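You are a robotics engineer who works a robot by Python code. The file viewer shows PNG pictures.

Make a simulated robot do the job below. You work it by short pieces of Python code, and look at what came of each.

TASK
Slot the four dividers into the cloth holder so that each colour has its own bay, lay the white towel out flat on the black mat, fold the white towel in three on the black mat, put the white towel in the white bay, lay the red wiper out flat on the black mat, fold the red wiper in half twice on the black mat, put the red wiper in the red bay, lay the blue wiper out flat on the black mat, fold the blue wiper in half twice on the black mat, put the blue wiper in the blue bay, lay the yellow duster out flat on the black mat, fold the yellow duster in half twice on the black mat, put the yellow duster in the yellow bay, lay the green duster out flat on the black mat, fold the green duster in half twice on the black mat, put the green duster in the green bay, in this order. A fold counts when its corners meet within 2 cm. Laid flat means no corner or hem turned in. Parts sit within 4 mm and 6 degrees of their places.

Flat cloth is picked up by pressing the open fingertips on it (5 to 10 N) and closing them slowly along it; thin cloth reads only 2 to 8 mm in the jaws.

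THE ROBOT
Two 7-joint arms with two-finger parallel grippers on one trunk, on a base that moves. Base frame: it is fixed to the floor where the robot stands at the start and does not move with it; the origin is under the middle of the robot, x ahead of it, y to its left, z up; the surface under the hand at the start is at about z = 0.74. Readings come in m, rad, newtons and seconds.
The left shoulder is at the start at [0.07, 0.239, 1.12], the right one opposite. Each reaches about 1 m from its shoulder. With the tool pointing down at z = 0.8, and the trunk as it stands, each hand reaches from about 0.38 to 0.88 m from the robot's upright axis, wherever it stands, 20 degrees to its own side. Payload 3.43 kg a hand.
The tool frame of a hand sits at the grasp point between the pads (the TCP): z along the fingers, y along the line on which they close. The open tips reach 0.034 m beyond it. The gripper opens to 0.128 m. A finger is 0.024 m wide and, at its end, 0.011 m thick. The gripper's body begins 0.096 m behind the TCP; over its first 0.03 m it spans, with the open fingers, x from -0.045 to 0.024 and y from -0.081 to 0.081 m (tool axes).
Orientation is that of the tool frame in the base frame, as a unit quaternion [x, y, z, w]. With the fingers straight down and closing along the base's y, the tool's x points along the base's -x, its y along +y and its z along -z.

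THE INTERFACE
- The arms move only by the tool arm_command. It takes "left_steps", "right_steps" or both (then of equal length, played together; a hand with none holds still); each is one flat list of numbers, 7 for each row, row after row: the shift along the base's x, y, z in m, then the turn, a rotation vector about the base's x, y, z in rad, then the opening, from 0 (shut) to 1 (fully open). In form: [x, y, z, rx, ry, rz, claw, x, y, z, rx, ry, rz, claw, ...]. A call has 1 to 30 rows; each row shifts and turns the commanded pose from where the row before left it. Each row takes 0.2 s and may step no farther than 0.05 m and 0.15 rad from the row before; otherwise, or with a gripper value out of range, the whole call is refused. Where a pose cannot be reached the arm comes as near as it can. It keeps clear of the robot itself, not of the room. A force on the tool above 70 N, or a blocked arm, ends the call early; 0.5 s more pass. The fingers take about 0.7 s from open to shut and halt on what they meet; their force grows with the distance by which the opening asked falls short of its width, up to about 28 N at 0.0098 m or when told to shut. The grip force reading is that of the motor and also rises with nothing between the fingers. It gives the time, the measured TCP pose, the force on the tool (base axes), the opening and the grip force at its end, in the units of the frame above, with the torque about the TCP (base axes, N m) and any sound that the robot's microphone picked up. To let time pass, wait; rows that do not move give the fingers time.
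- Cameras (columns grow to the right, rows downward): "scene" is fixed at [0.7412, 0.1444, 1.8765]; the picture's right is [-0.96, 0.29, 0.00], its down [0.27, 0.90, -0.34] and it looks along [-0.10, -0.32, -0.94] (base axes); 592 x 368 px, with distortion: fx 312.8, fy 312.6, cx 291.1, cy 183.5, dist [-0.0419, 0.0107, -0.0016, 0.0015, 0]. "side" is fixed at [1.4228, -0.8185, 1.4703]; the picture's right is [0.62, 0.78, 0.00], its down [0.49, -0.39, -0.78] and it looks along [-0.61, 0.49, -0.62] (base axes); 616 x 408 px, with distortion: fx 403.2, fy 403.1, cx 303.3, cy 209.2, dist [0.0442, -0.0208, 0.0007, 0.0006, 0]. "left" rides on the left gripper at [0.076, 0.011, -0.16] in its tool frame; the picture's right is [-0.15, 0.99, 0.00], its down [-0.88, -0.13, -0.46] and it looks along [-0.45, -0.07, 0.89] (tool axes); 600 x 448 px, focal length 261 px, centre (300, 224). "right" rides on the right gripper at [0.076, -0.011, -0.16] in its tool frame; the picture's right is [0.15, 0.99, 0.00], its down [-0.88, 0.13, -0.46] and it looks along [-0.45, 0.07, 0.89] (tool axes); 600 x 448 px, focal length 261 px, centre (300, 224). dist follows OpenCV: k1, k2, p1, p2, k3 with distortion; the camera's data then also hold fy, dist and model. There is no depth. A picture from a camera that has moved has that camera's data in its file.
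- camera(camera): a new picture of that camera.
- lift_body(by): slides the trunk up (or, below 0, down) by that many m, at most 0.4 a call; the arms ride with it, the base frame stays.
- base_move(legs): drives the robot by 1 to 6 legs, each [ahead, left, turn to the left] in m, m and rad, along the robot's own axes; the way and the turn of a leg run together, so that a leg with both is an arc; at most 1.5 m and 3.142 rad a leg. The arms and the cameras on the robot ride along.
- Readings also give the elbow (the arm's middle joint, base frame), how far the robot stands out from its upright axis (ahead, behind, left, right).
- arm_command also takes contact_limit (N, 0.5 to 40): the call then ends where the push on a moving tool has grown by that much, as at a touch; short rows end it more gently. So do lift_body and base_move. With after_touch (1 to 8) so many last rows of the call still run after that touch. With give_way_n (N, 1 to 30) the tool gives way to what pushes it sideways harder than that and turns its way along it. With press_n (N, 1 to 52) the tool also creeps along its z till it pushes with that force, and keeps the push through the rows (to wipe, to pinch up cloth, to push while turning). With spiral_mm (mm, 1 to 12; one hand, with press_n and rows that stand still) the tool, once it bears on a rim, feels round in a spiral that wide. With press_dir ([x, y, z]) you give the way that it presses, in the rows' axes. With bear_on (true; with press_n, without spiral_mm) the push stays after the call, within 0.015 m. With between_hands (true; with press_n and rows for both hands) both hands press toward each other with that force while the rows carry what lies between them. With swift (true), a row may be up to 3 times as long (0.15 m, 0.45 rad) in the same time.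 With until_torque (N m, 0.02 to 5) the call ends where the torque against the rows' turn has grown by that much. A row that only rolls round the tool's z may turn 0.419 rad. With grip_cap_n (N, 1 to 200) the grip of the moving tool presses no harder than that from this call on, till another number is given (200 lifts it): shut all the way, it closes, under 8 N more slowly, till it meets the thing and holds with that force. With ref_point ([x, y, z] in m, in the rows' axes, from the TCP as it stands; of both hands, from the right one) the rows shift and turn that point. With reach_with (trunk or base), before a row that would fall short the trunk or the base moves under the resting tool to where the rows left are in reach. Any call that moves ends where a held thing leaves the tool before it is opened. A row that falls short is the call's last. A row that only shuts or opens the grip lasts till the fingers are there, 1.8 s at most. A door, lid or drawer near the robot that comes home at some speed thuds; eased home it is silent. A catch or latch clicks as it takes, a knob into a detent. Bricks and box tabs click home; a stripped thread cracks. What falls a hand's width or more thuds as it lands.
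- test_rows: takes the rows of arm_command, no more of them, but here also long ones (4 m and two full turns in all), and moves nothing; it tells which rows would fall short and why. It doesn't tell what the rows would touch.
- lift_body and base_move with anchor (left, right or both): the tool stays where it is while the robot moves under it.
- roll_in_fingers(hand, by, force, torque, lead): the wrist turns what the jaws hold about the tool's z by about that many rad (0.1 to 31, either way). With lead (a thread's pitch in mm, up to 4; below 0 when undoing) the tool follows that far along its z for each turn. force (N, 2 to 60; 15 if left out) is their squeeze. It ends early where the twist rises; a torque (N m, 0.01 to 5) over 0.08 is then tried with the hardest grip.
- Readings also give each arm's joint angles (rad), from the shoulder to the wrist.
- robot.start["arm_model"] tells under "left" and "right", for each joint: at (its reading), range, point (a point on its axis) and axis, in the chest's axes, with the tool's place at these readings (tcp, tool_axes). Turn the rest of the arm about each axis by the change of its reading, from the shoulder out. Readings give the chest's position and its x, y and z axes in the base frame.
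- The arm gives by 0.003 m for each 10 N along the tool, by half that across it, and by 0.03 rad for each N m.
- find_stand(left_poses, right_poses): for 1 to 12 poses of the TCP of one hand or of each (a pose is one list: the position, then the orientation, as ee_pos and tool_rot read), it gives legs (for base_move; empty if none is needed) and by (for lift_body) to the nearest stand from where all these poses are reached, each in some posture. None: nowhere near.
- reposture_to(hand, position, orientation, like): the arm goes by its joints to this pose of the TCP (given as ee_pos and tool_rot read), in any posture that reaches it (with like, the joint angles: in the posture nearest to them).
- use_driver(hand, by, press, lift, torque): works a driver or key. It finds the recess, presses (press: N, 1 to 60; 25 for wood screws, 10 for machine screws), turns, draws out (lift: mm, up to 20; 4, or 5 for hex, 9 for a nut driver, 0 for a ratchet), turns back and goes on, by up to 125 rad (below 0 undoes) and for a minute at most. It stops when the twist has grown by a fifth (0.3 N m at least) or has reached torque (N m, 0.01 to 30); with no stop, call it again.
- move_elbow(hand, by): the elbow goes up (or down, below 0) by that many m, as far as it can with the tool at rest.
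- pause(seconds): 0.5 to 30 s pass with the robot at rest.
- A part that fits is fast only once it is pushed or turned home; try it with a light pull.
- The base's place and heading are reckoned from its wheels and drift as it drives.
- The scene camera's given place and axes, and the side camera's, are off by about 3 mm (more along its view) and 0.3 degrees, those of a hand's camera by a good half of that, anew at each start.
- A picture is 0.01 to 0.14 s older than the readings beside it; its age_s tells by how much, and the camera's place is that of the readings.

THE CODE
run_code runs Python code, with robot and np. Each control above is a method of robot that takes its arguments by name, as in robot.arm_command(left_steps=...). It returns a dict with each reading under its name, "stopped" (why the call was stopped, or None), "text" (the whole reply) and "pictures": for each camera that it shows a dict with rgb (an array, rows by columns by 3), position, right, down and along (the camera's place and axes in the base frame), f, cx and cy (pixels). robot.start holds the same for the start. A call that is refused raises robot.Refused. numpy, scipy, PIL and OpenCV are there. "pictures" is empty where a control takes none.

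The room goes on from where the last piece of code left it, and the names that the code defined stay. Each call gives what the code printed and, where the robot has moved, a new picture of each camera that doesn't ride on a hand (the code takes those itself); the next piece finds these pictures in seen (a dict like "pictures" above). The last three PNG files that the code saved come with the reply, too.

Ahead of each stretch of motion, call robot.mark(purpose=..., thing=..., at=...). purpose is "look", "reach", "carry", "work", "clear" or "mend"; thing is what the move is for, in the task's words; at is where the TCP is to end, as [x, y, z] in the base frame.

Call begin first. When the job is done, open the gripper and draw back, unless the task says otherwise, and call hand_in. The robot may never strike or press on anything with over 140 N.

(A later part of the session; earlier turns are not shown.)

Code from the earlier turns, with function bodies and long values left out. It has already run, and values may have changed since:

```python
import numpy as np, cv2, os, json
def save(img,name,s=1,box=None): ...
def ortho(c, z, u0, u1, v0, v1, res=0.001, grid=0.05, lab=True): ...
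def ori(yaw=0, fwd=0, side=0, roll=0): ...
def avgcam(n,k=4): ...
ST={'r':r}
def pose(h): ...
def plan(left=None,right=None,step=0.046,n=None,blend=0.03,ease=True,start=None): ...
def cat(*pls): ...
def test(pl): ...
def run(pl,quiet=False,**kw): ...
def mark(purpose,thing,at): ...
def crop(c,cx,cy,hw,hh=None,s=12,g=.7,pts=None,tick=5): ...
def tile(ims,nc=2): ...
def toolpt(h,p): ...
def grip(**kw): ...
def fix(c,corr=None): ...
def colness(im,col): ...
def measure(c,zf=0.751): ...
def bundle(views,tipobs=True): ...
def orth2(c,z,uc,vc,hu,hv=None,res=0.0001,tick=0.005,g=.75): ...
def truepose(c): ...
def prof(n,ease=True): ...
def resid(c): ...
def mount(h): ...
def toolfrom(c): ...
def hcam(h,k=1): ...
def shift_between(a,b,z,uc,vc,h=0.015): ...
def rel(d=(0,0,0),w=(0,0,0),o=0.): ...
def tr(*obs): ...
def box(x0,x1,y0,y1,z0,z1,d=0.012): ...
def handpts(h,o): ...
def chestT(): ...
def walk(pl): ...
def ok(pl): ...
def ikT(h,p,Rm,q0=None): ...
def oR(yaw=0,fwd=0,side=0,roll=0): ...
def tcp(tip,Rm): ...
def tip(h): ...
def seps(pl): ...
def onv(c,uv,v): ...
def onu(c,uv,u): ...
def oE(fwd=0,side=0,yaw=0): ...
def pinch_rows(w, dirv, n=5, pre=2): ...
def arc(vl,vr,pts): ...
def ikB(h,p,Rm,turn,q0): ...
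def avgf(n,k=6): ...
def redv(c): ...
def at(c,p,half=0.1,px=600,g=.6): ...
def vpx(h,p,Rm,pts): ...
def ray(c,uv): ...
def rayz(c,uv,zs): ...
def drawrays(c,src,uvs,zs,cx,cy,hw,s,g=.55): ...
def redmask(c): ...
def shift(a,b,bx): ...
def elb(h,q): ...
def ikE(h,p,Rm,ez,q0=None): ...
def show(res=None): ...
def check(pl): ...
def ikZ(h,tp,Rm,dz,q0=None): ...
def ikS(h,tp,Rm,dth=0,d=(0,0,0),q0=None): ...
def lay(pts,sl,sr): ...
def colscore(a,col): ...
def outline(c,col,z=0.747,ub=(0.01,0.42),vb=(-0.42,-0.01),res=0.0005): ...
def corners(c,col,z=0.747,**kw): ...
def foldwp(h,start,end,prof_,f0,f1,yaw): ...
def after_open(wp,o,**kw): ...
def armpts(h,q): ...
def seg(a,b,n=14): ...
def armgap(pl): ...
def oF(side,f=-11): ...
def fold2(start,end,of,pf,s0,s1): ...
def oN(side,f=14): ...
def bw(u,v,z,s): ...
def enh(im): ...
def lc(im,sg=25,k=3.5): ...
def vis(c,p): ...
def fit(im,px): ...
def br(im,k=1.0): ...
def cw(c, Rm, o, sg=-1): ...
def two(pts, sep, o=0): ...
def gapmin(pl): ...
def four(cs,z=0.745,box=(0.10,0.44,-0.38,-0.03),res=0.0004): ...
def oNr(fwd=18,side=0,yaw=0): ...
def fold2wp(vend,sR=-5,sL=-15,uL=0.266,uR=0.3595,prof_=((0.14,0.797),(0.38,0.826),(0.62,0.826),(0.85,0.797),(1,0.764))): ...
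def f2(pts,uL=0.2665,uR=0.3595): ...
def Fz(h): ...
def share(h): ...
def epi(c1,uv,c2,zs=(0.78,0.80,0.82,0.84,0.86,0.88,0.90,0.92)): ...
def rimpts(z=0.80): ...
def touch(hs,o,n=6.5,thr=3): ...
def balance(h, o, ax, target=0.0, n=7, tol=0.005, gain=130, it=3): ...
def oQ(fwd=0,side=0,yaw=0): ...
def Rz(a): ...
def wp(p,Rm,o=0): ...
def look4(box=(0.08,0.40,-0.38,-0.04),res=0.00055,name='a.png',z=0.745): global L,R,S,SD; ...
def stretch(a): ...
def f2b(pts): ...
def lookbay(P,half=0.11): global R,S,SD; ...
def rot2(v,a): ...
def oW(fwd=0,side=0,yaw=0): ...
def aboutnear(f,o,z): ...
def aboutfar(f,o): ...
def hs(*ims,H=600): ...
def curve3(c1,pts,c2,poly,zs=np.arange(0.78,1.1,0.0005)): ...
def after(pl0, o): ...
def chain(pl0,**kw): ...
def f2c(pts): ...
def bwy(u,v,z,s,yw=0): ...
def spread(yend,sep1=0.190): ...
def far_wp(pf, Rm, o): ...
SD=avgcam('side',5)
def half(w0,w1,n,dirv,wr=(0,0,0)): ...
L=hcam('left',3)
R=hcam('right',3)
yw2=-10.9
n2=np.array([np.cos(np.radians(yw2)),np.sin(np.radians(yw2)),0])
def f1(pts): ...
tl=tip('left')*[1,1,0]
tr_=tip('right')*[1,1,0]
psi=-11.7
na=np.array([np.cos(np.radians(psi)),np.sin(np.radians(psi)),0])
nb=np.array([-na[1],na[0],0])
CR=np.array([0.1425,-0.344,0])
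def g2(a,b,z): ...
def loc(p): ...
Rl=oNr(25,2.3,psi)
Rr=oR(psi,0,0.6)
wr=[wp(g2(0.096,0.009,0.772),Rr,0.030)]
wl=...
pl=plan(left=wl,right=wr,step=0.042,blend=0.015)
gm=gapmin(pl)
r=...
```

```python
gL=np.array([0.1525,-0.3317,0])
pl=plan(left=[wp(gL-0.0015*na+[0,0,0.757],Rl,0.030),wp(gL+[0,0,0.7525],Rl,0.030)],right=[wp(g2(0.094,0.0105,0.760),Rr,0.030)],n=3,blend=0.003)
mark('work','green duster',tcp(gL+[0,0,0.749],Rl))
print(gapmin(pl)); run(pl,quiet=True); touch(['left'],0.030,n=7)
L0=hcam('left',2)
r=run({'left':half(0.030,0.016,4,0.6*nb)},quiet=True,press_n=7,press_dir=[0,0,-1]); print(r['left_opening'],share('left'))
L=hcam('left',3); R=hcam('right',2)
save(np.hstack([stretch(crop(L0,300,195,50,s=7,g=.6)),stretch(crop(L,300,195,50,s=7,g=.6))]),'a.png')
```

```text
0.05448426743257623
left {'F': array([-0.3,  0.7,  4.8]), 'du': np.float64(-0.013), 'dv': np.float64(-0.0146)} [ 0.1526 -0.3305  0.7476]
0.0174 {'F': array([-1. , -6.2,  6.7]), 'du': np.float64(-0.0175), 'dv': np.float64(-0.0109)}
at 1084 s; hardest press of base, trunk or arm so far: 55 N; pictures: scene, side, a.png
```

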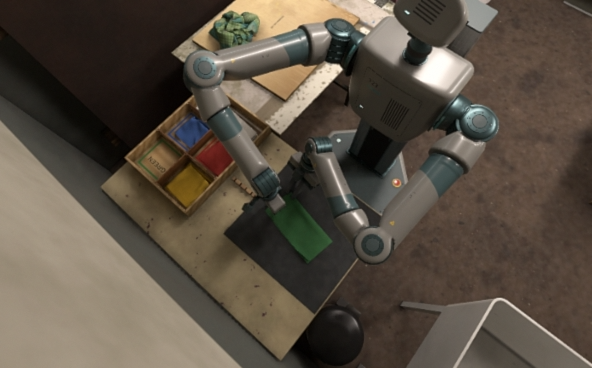

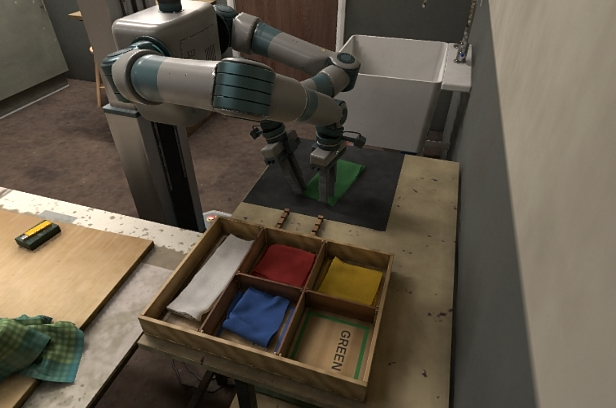

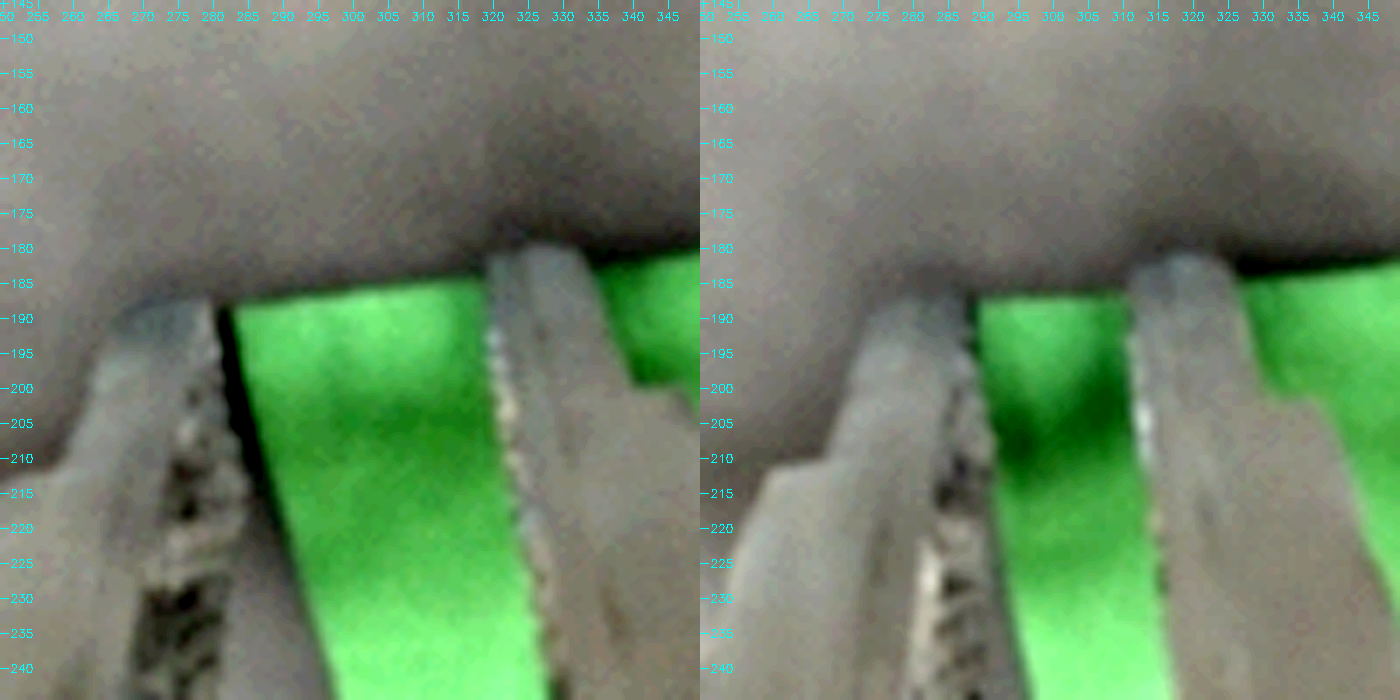

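```python
rows=[rel(w=-2.0*na,o=0.016)]+half(0.016,0.004,3,0.6*nb)+[rel(o=0)]*2
r=run({'left':rows},quiet=True,press_n=7,press_dir=[0,0,-1]); print(r['left_opening'],share('left'),loc(tip('left')))
L=hcam('left',3); R=hcam('right',2); S=avgcam('scene',4); SD=avgcam('side',6)
save(np.hstack([stretch(crop(L,305,205,50,s=7,g=.6)),cv2.resize(stretch(ortho(fix(R),0.746,0.12,0.30,-0.40,-0.22,0.0003,0.02)),(700,700))]),'a.png')
```

```text
0.0001 {'F': array([-1.1,  0.4,  5.6]), 'du': np.float64(-0.007), 'dv': np.float64(-0.0104)} [0.0062 0.0194 0.7468]
at 1090 s; hardest press of base, trunk or arm so far: 55 N; pictures: scene, side, a.png
```

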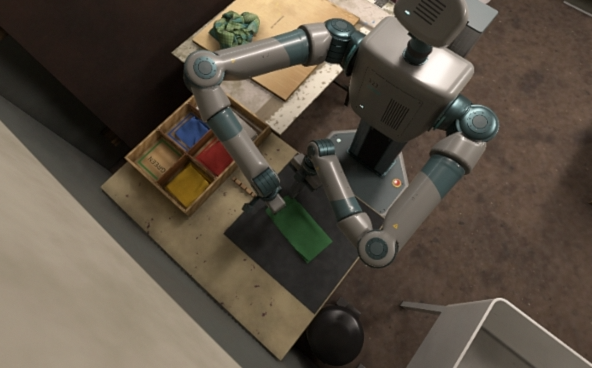

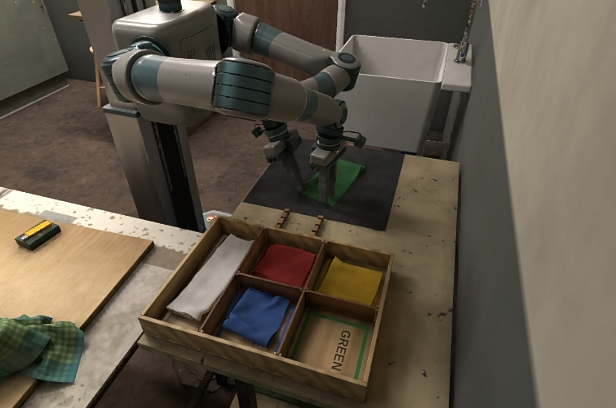

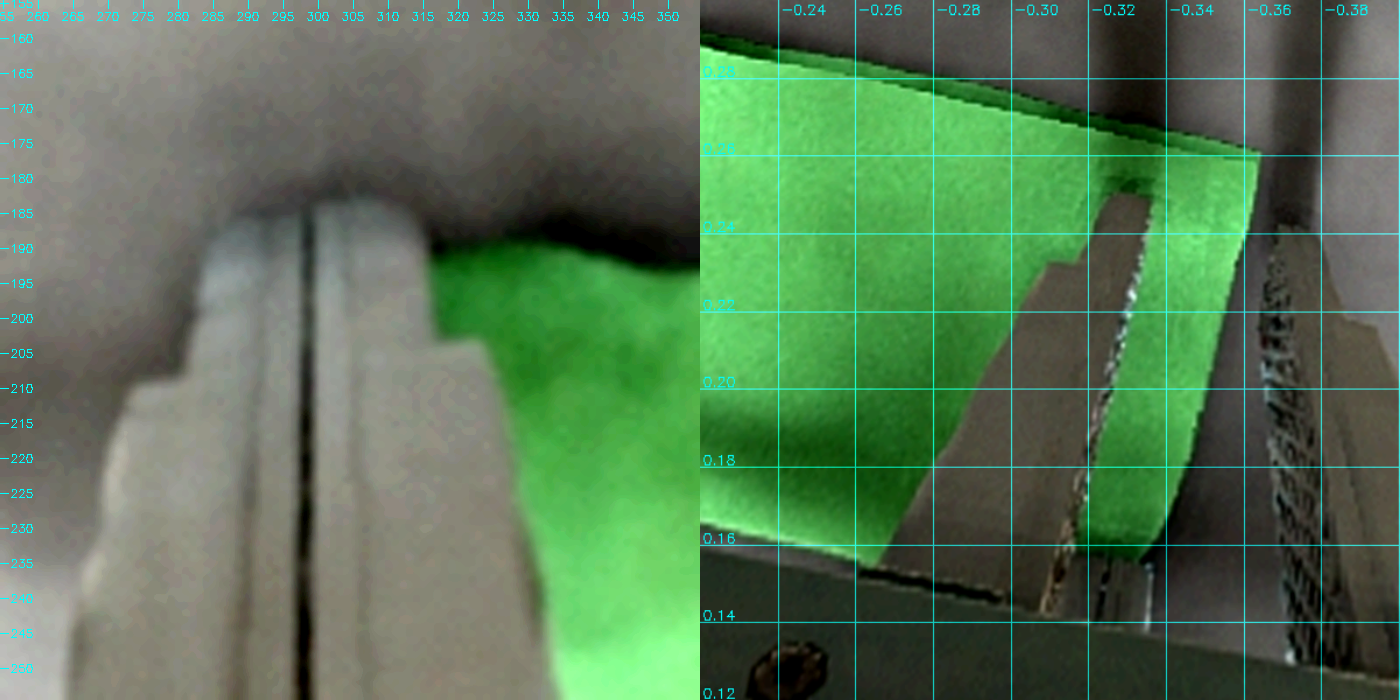

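```python
Rl=oNr(23,1.5,psi); t=tip('left')
pl=plan(left=[wp(t+[0,0,0.008],Rl,0.001)],n=1)
pl=chain(pl,left=[wp(g2(0.014,0.017,0.760),Rl,0.032)],n=3); print(ok(pl))
mark('mend','green duster',tcp(g2(0.018,0.017,0.749),Rl))
r=run(pl,quiet=True); print(loc(tip('left')))
L=hcam('left',3); R=hcam('right',3); S=avgcam('scene',4); SD=avgcam('side',6)
save(hs(stretch(ortho(fix(L),0.746,0.12,0.21,-0.37,-0.28,0.00015,0.01)),stretch(ortho(fix(R),0.746,0.12,0.30,-0.40,-0.22,0.0003,0.02)),H=700),'a.png')
save(hs(stretch(ortho(S,0.746,0.10,0.34,-0.39,-0.08,0.0005,0.05)),stretch(at(SD,(0.2,-0.28,0.75),0.11,700)),H=600),'b.png')
```

```text
hands apart (0.044, 4) max u {'left': 0.176, 'right': 0.343} body z {'left': 0.851, 'right': 0.887} finger z {'left': 0.742, 'right': 0.757}
 | left elbow z>=1.00 margin (0.3, 6) q [ 1.37  0.06 -1.68  2.09  0.95 -1.7   1.82]
rows 4 | every row is in reach
True
[0.0145 0.0187 0.7569]
at 1092 s; hardest press of base, trunk or arm so far: 55 N; pictures: scene, side, a.png, b.png
```

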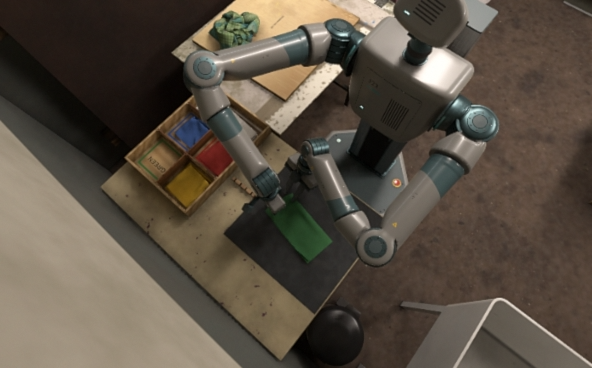

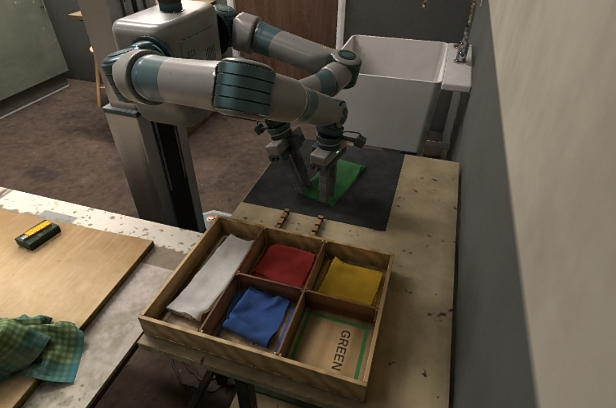

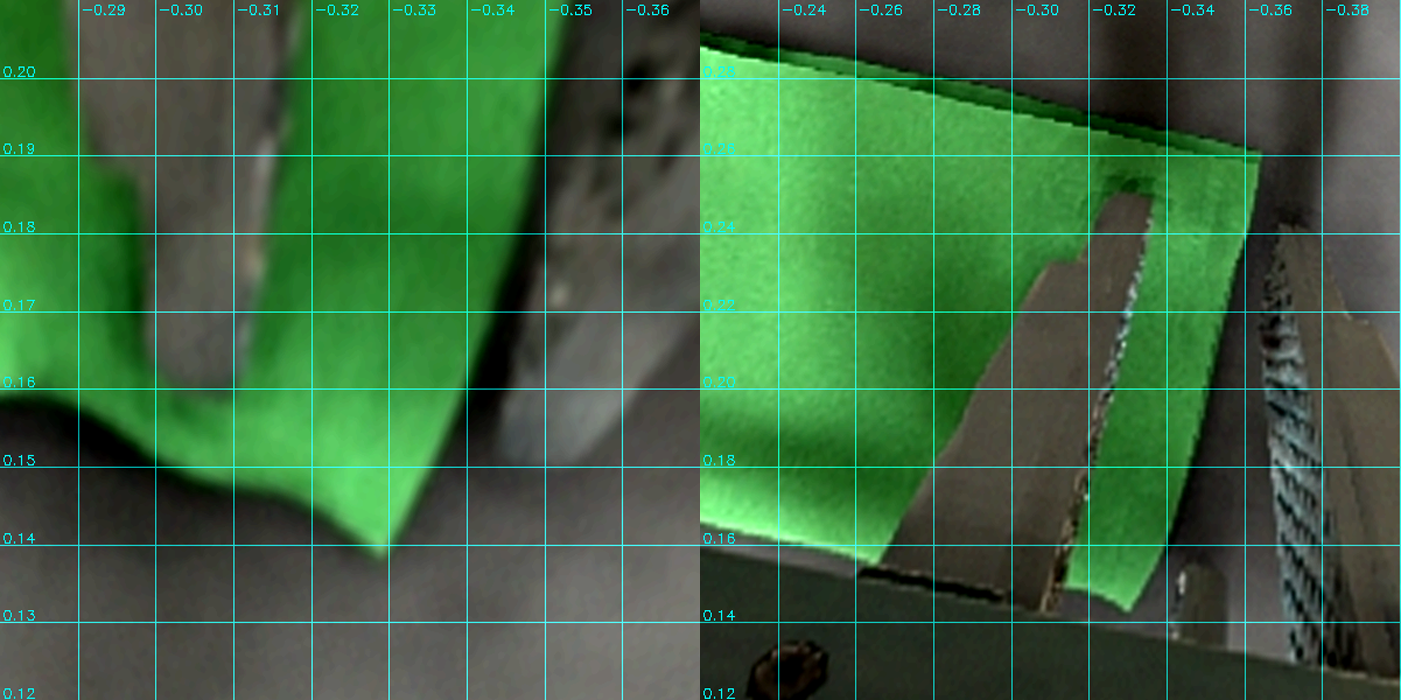

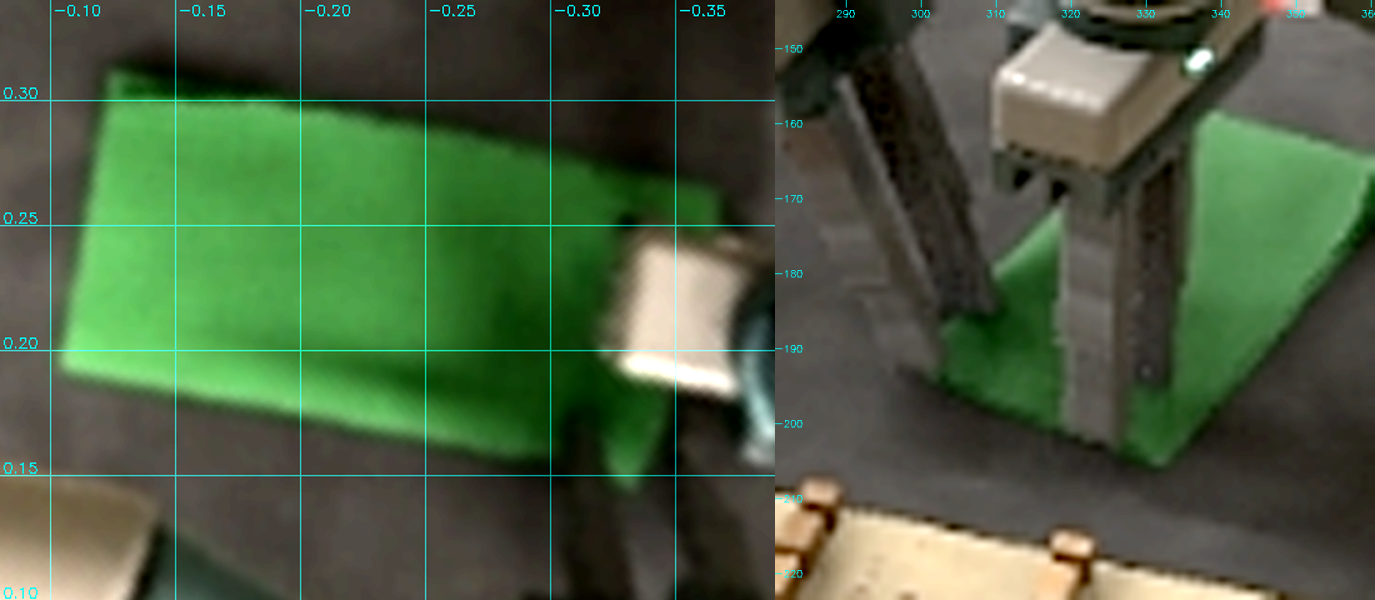

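```python
Rl=oNr(22,2.3,psi)
pl=plan(left=[wp(g2(0.0175,0.0215,0.7525),Rl,0.032)],n=2); print(gapmin(cat(pl,{'right':[rel(o=0.03)]})),armgap(cat(pl,{'right':[rel(o=0.03)]})))
mark('mend','green duster',tcp(g2(0.0175,0.0215,0.748),Rl))
run(pl,quiet=True); touch(['left'],0.032,n=8,thr=5); print(loc(tip('left')))
L0=hcam('left',3)
save(stretch(crop(L0,300,195,50,s=7,g=.6)),'a.png')
```

```text
0.038712397620661594 [0.146 0.143 0.14  0.14 ]
left {'F': array([ 0.9, -0.5,  6.5]), 'du': np.float64(-0.0108), 'dv': np.float64(0.0213)} [ 0.1647 -0.3258  0.7463]
[0.018  0.0224 0.7463]
at 1094 s; hardest press of base, trunk or arm so far: 55 N; pictures: scene, side, a.png
```

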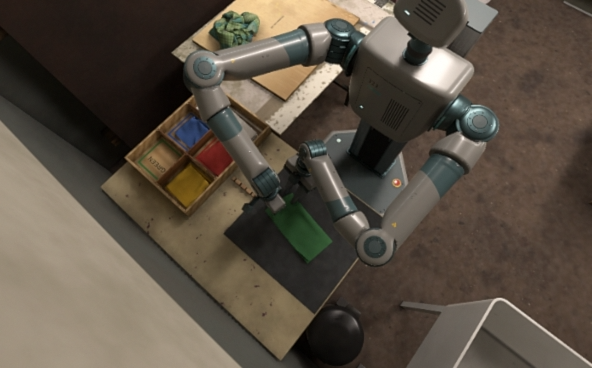

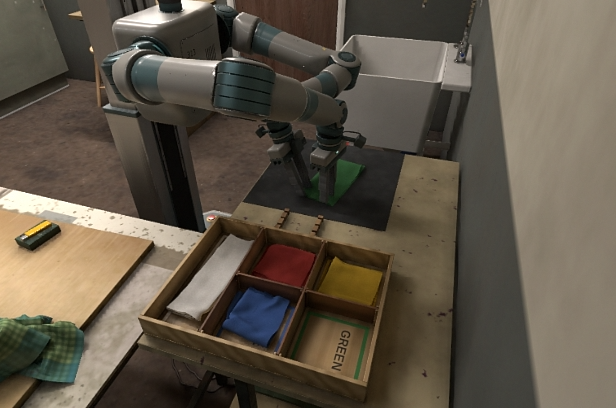

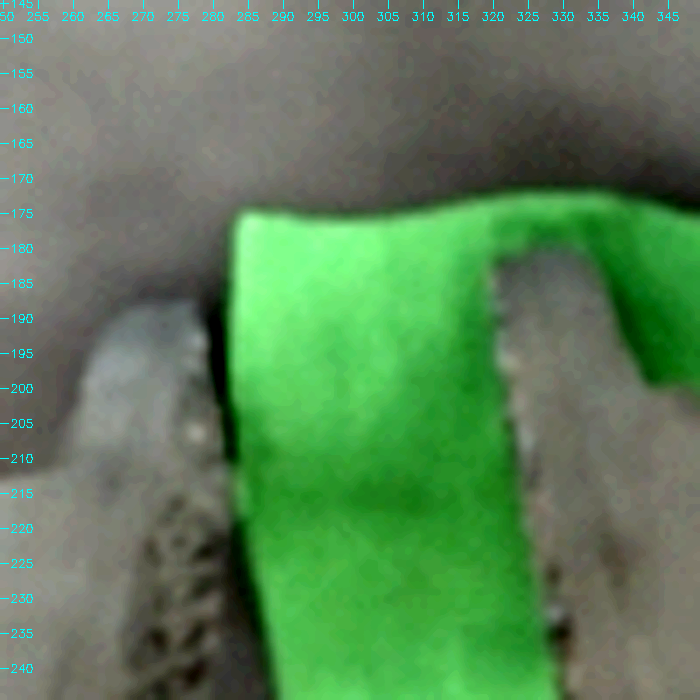

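```python
mark('mend','green duster',pose('left')[0]+0.014*nb)
r=run({'left':half(0.032,0.016,4,0.9*nb,0.5*na)},quiet=True,press_n=8,press_dir=[0,0,-1]); print(r['left_opening'],share('left'))
L=hcam('left',3); R=hcam('right',2)
save(np.hstack([stretch(crop(L,300,195,50,s=7,g=.6)),cv2.resize(stretch(ortho(fix(R),0.746,0.12,0.30,-0.40,-0.22,0.0003,0.02)),(700,700))]),'a.png')
```

```text
0.0161 {'F': array([-0.7, -3.1,  8.6]), 'du': np.float64(-0.0062), 'dv': np.float64(0.0165)}
at 1095 s; hardest press of base, trunk or arm so far: 55 N; pictures: scene, side, a.png
```

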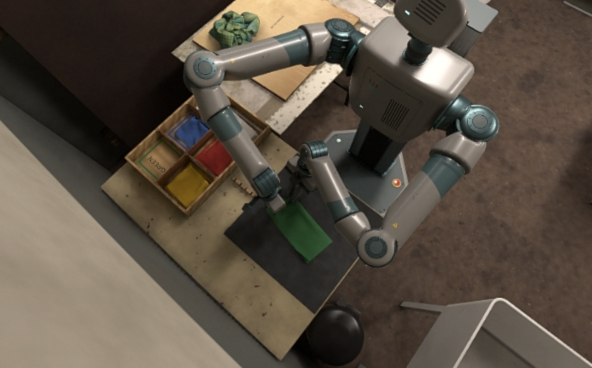

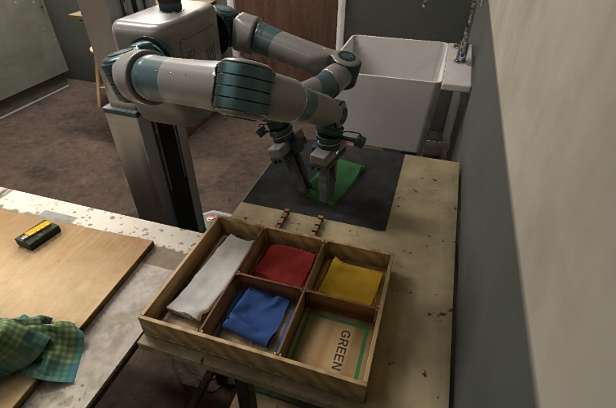

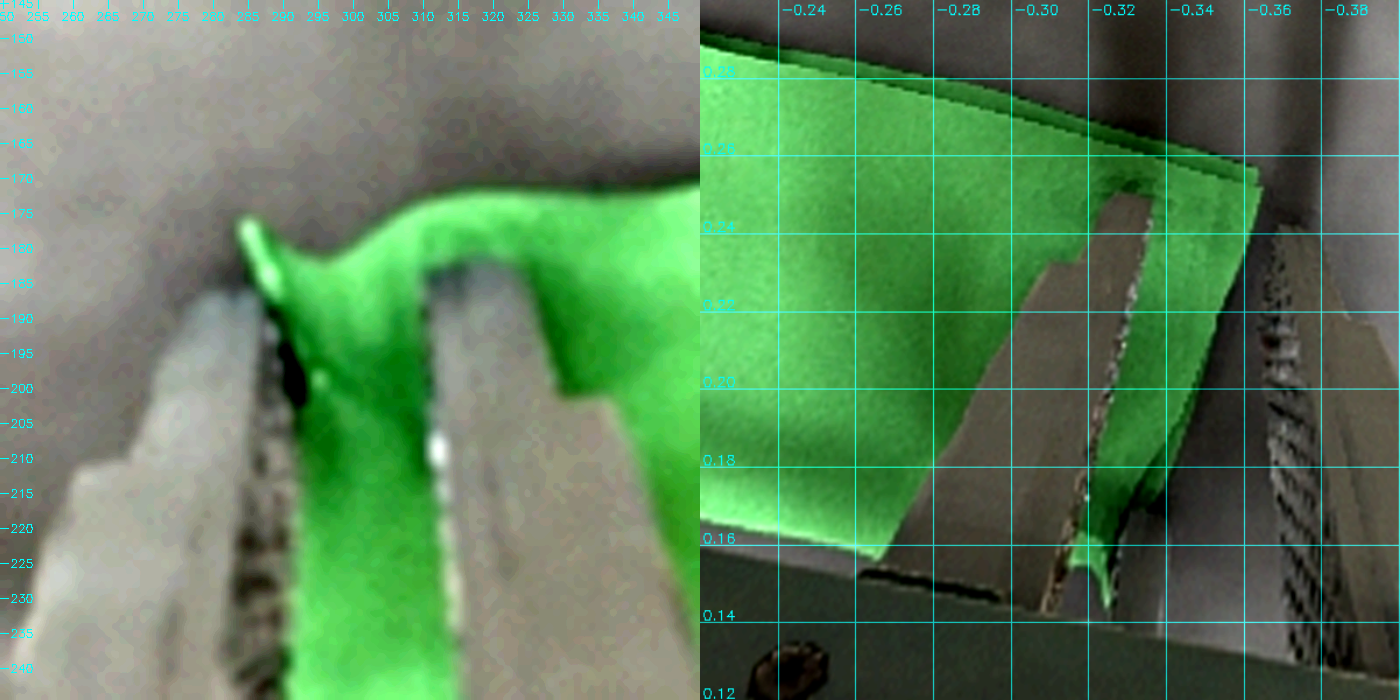

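```python
rows=half(0.016,0.004,3,0.7*nb)+[rel(o=0)]*2
r=run({'left':rows},quiet=True,press_n=6,press_dir=[0,0,-1]); print(r['left_opening'],share('left'),loc(tip('left')))
L=hcam('left',3); R=hcam('right',3); SD=avgcam('side',8)
save(np.hstack([stretch(crop(L,300,195,50,s=7,g=.6)),cv2.resize(stretch(ortho(fix(R),0.746,0.12,0.30,-0.40,-0.22,0.0003,0.02)),(700,700))]),'a.png')
save(stretch(at(SD,(0.2,-0.33,0.75),0.08,700)),'b.png')
```

```text
0.0024 {'F': array([-0.3, -2.5,  6.1]), 'du': np.float64(-0.0024), 'dv': np.float64(-0.0054)} [0.0179 0.0314 0.7487]
at 1096 s; hardest press of base, trunk or arm so far: 55 N; pictures: scene, side, a.png, b.png
```

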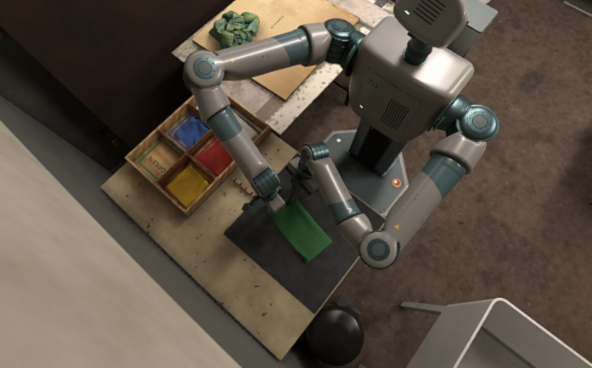

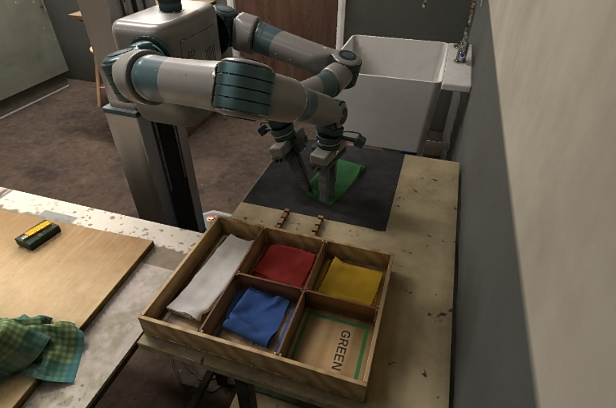

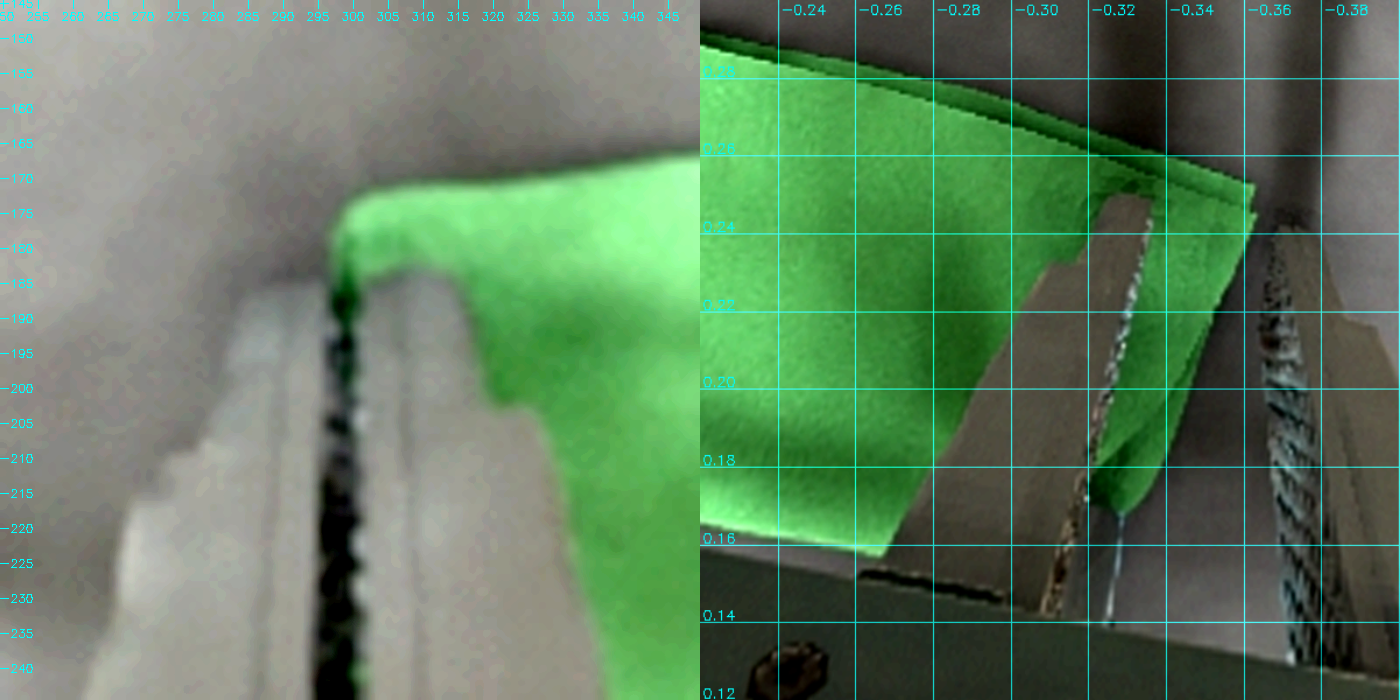

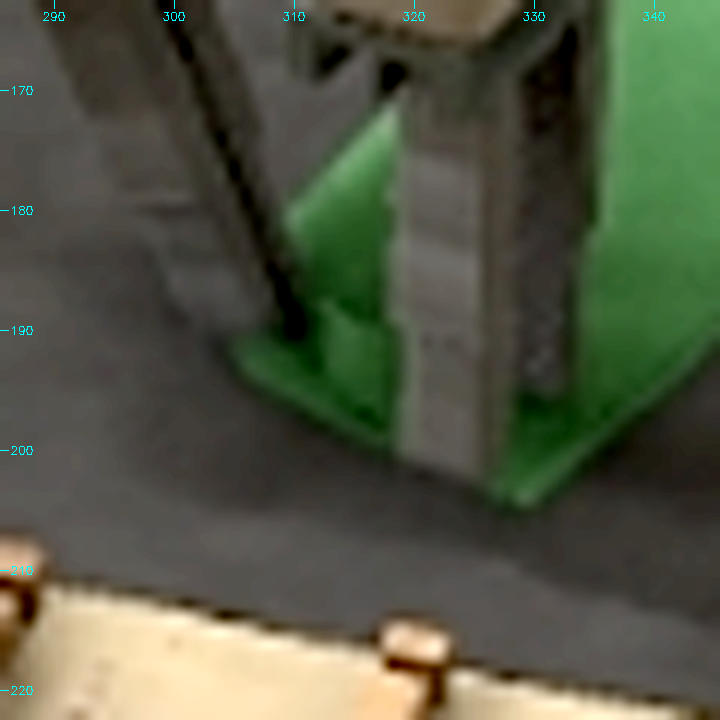

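```python
Rl=oNr(26,2.3,psi); t=tip('left')
pl=plan(left=[wp(t+[0,0,0.002],Rl)],right=[wp(g2(0.091,0.0145,0.7495),Rr,0.030)],n=2); print(gapmin(pl),armgap(pl))
mark('work','green duster',tcp(g2(0.091,0.0145,0.745),Rr))
run(pl,quiet=True); touch(['right'],0.030,n=3.5,thr=2)
def rl(a,b,z,**k): return rel(a*na+b*nb+[0,0,z],**k)
mark('work','green duster',pose('left')[0]+0.003*na+0.006*nb+[0,0,0.018])
run({'left':[rl(0.0003,0.0005,0.002),rl(0.0005,0.001,0.003),rl(0.001,0.001,0.005),rl(0.001,0.001,0.005),rl(0.0005,0.001,0.003)]},quiet=True)
print(ST['r']['left_opening'],loc(tip('left')),share('left')['F'],loc(tip('right')),share('right'))
L=hcam('left',3); R=hcam('right',3); SD=avgcam('side',8)
save(np.hstack([stretch(crop(L,300,205,50,s=7,g=.6)),stretch(crop(R,300,215,50,s=7,g=.6))]),'a.png')
save(stretch(at(SD,(0.2,-0.33,0.75),0.08,700)),'b.png')
```

```text
0.038550469083200395 [0.141 0.144 0.146]
right {'F': array([-0.2, -0.2,  4.4]), 'du': np.float64(-0.0016), 'dv': np.float64(0.0086)} [ 0.2361 -0.3469  0.7446]
0.0024 [0.0205 0.0378 0.7663] [ 0.3 -0.9 -0.5] [0.0919 0.0161 0.7449] {'F': array([-0.1,  1.5,  2.2]), 'du': np.float64(0.0198), 'dv': np.float64(0.0131)}
at 1101 s; hardest press of base, trunk or arm so far: 55 N; pictures: scene, side, a.png, b.png
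```

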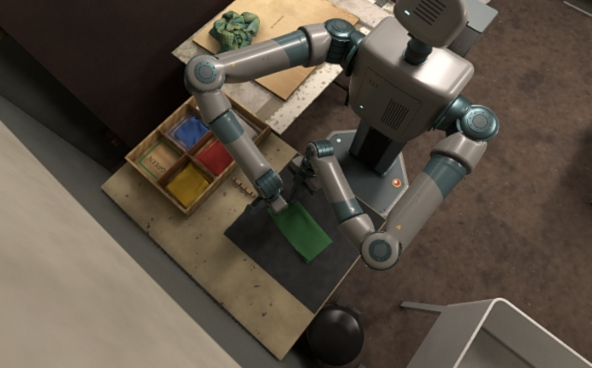

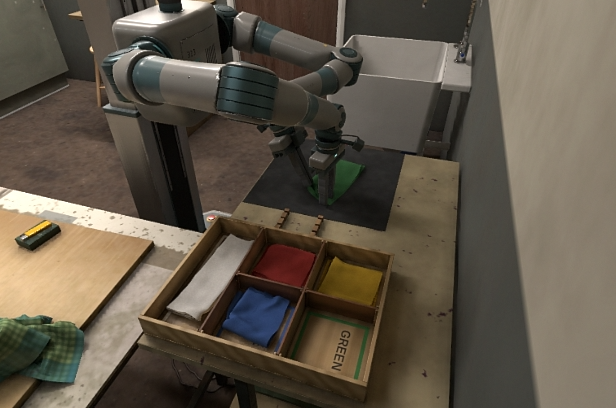

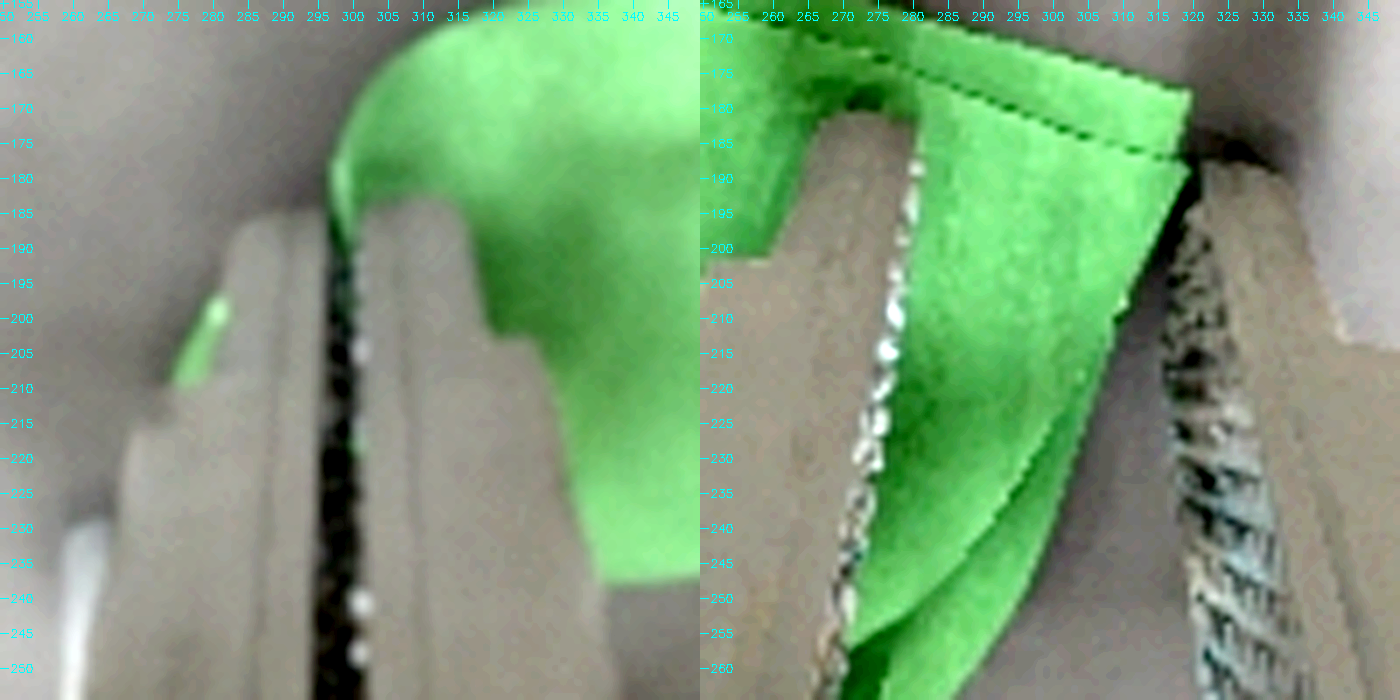

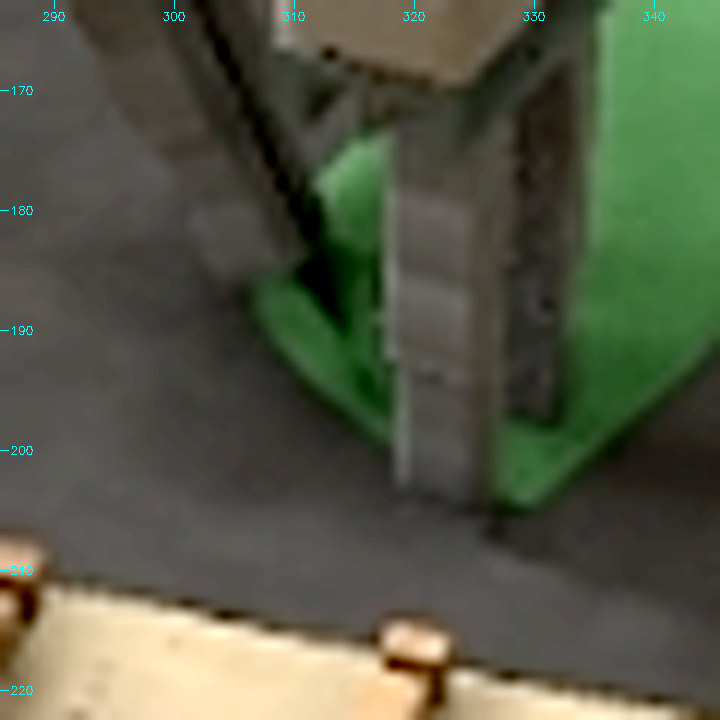

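```python
mark('work','green duster',pose('left')[0]+0.005*na+0.022*nb+[0,0,0.016])
run({'left':[rl(0.001,0.003,0.003),rl(0.001,0.005,0.005),rl(0.001,0.006,0.004),rl(0.001,0.005,0.003),rl(0.001,0.003,0.001)]},quiet=True)
print(ST['r']['left_opening'],loc(tip('left')),share('left')['F'],loc(tip('right')),share('right'))
L=hcam('left',3); R=hcam('right',3); SD=avgcam('side',8)
save(np.hstack([stretch(crop(L,280,215,50,s=7,g=.6)),stretch(crop(R,300,215,50,s=7,g=.6))]),'a.png')
save(stretch(at(SD,(0.2,-0.33,0.75),0.08,700)),'b.png')
```

```text
0.0026 [0.0253 0.0606 0.7813] [ 1.1 -1.9 -2.1] [0.0916 0.0155 0.745 ] {'F': array([-0.8,  2.7,  3.7]), 'du': np.float64(-0.0016), 'dv': np.float64(0.0064)}
at 1103 s; hardest press of base, trunk or arm so far: 55 N; pictures: scene, side, a.png, b.png
```

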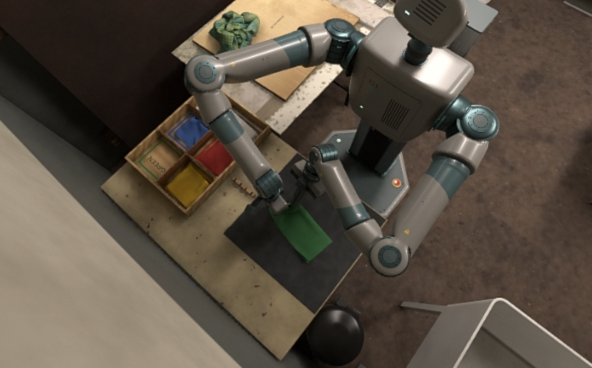

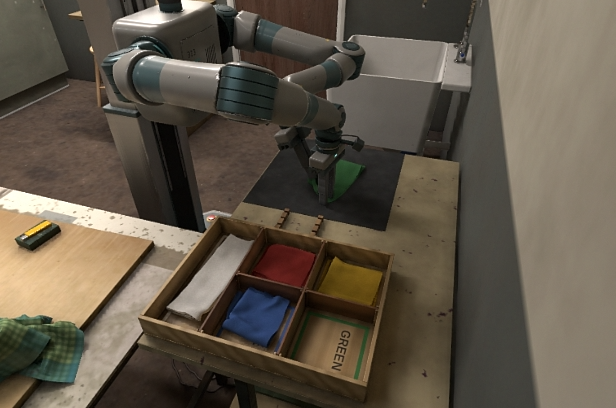

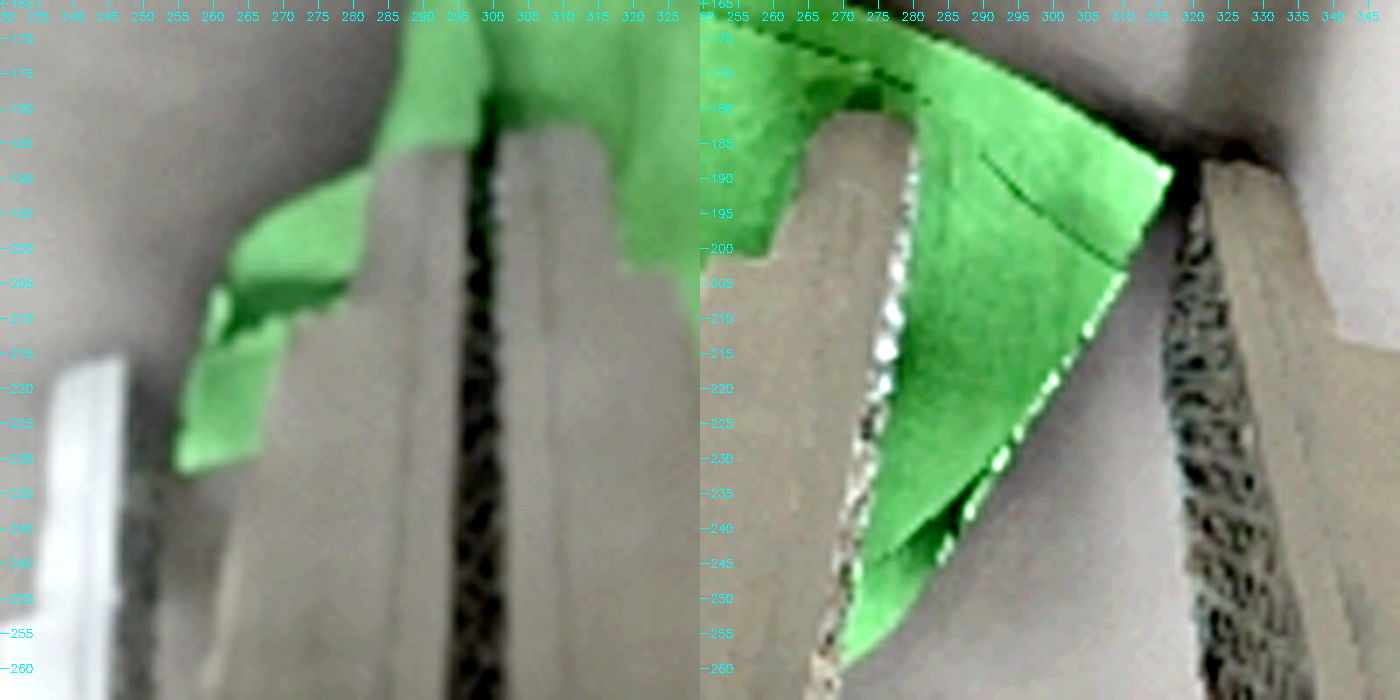

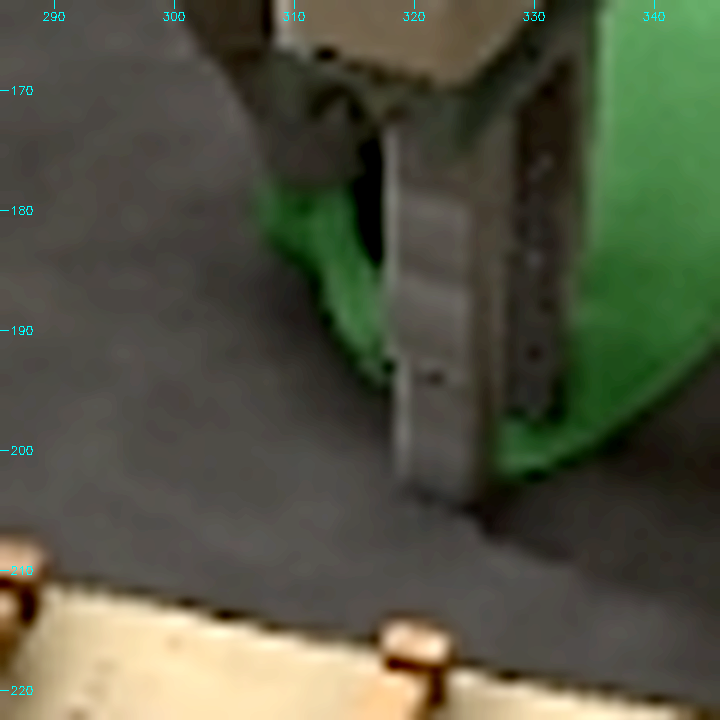

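```python
mark('work','green duster',pose('right')[0]+0.013*nb)
run({'right':pinch_rows(0.030,nb,n=5,pre=0)},quiet=True,press_n=4,press_dir=[0,0,-1])
print(ST['r']['left_opening'],ST['r']['right_opening'],share('left')['F'],loc(tip('left')),loc(tip('right')),share('right'))
L=hcam('left',3); R=hcam('right',3); SD=avgcam('side',8); S=avgcam('scene',4)
save(np.hstack([stretch(crop(L,280,205,50,s=7,g=.6)),stretch(crop(R,290,205,50,s=7,g=.6))]),'a.png')
save(hs(stretch(ortho(S,0.746,0.10,0.34,-0.39,-0.08,0.0005,0.05)),stretch(at(SD,(0.2,-0.3,0.75),0.1,700)),H=600),'b.png')
```

```text
0.0025 0.0025 [-0.2 -0.8 -1.3] [0.0252 0.0604 0.7816] [0.0912 0.0273 0.7443] {'F': array([-0.6, -1.1,  3.6]), 'du': np.float64(0.0013), 'dv': np.float64(0.0033)}
at 1104 s; hardest press of base, trunk or arm so far: 55 N; pictures: scene, side, a.png, b.png
```

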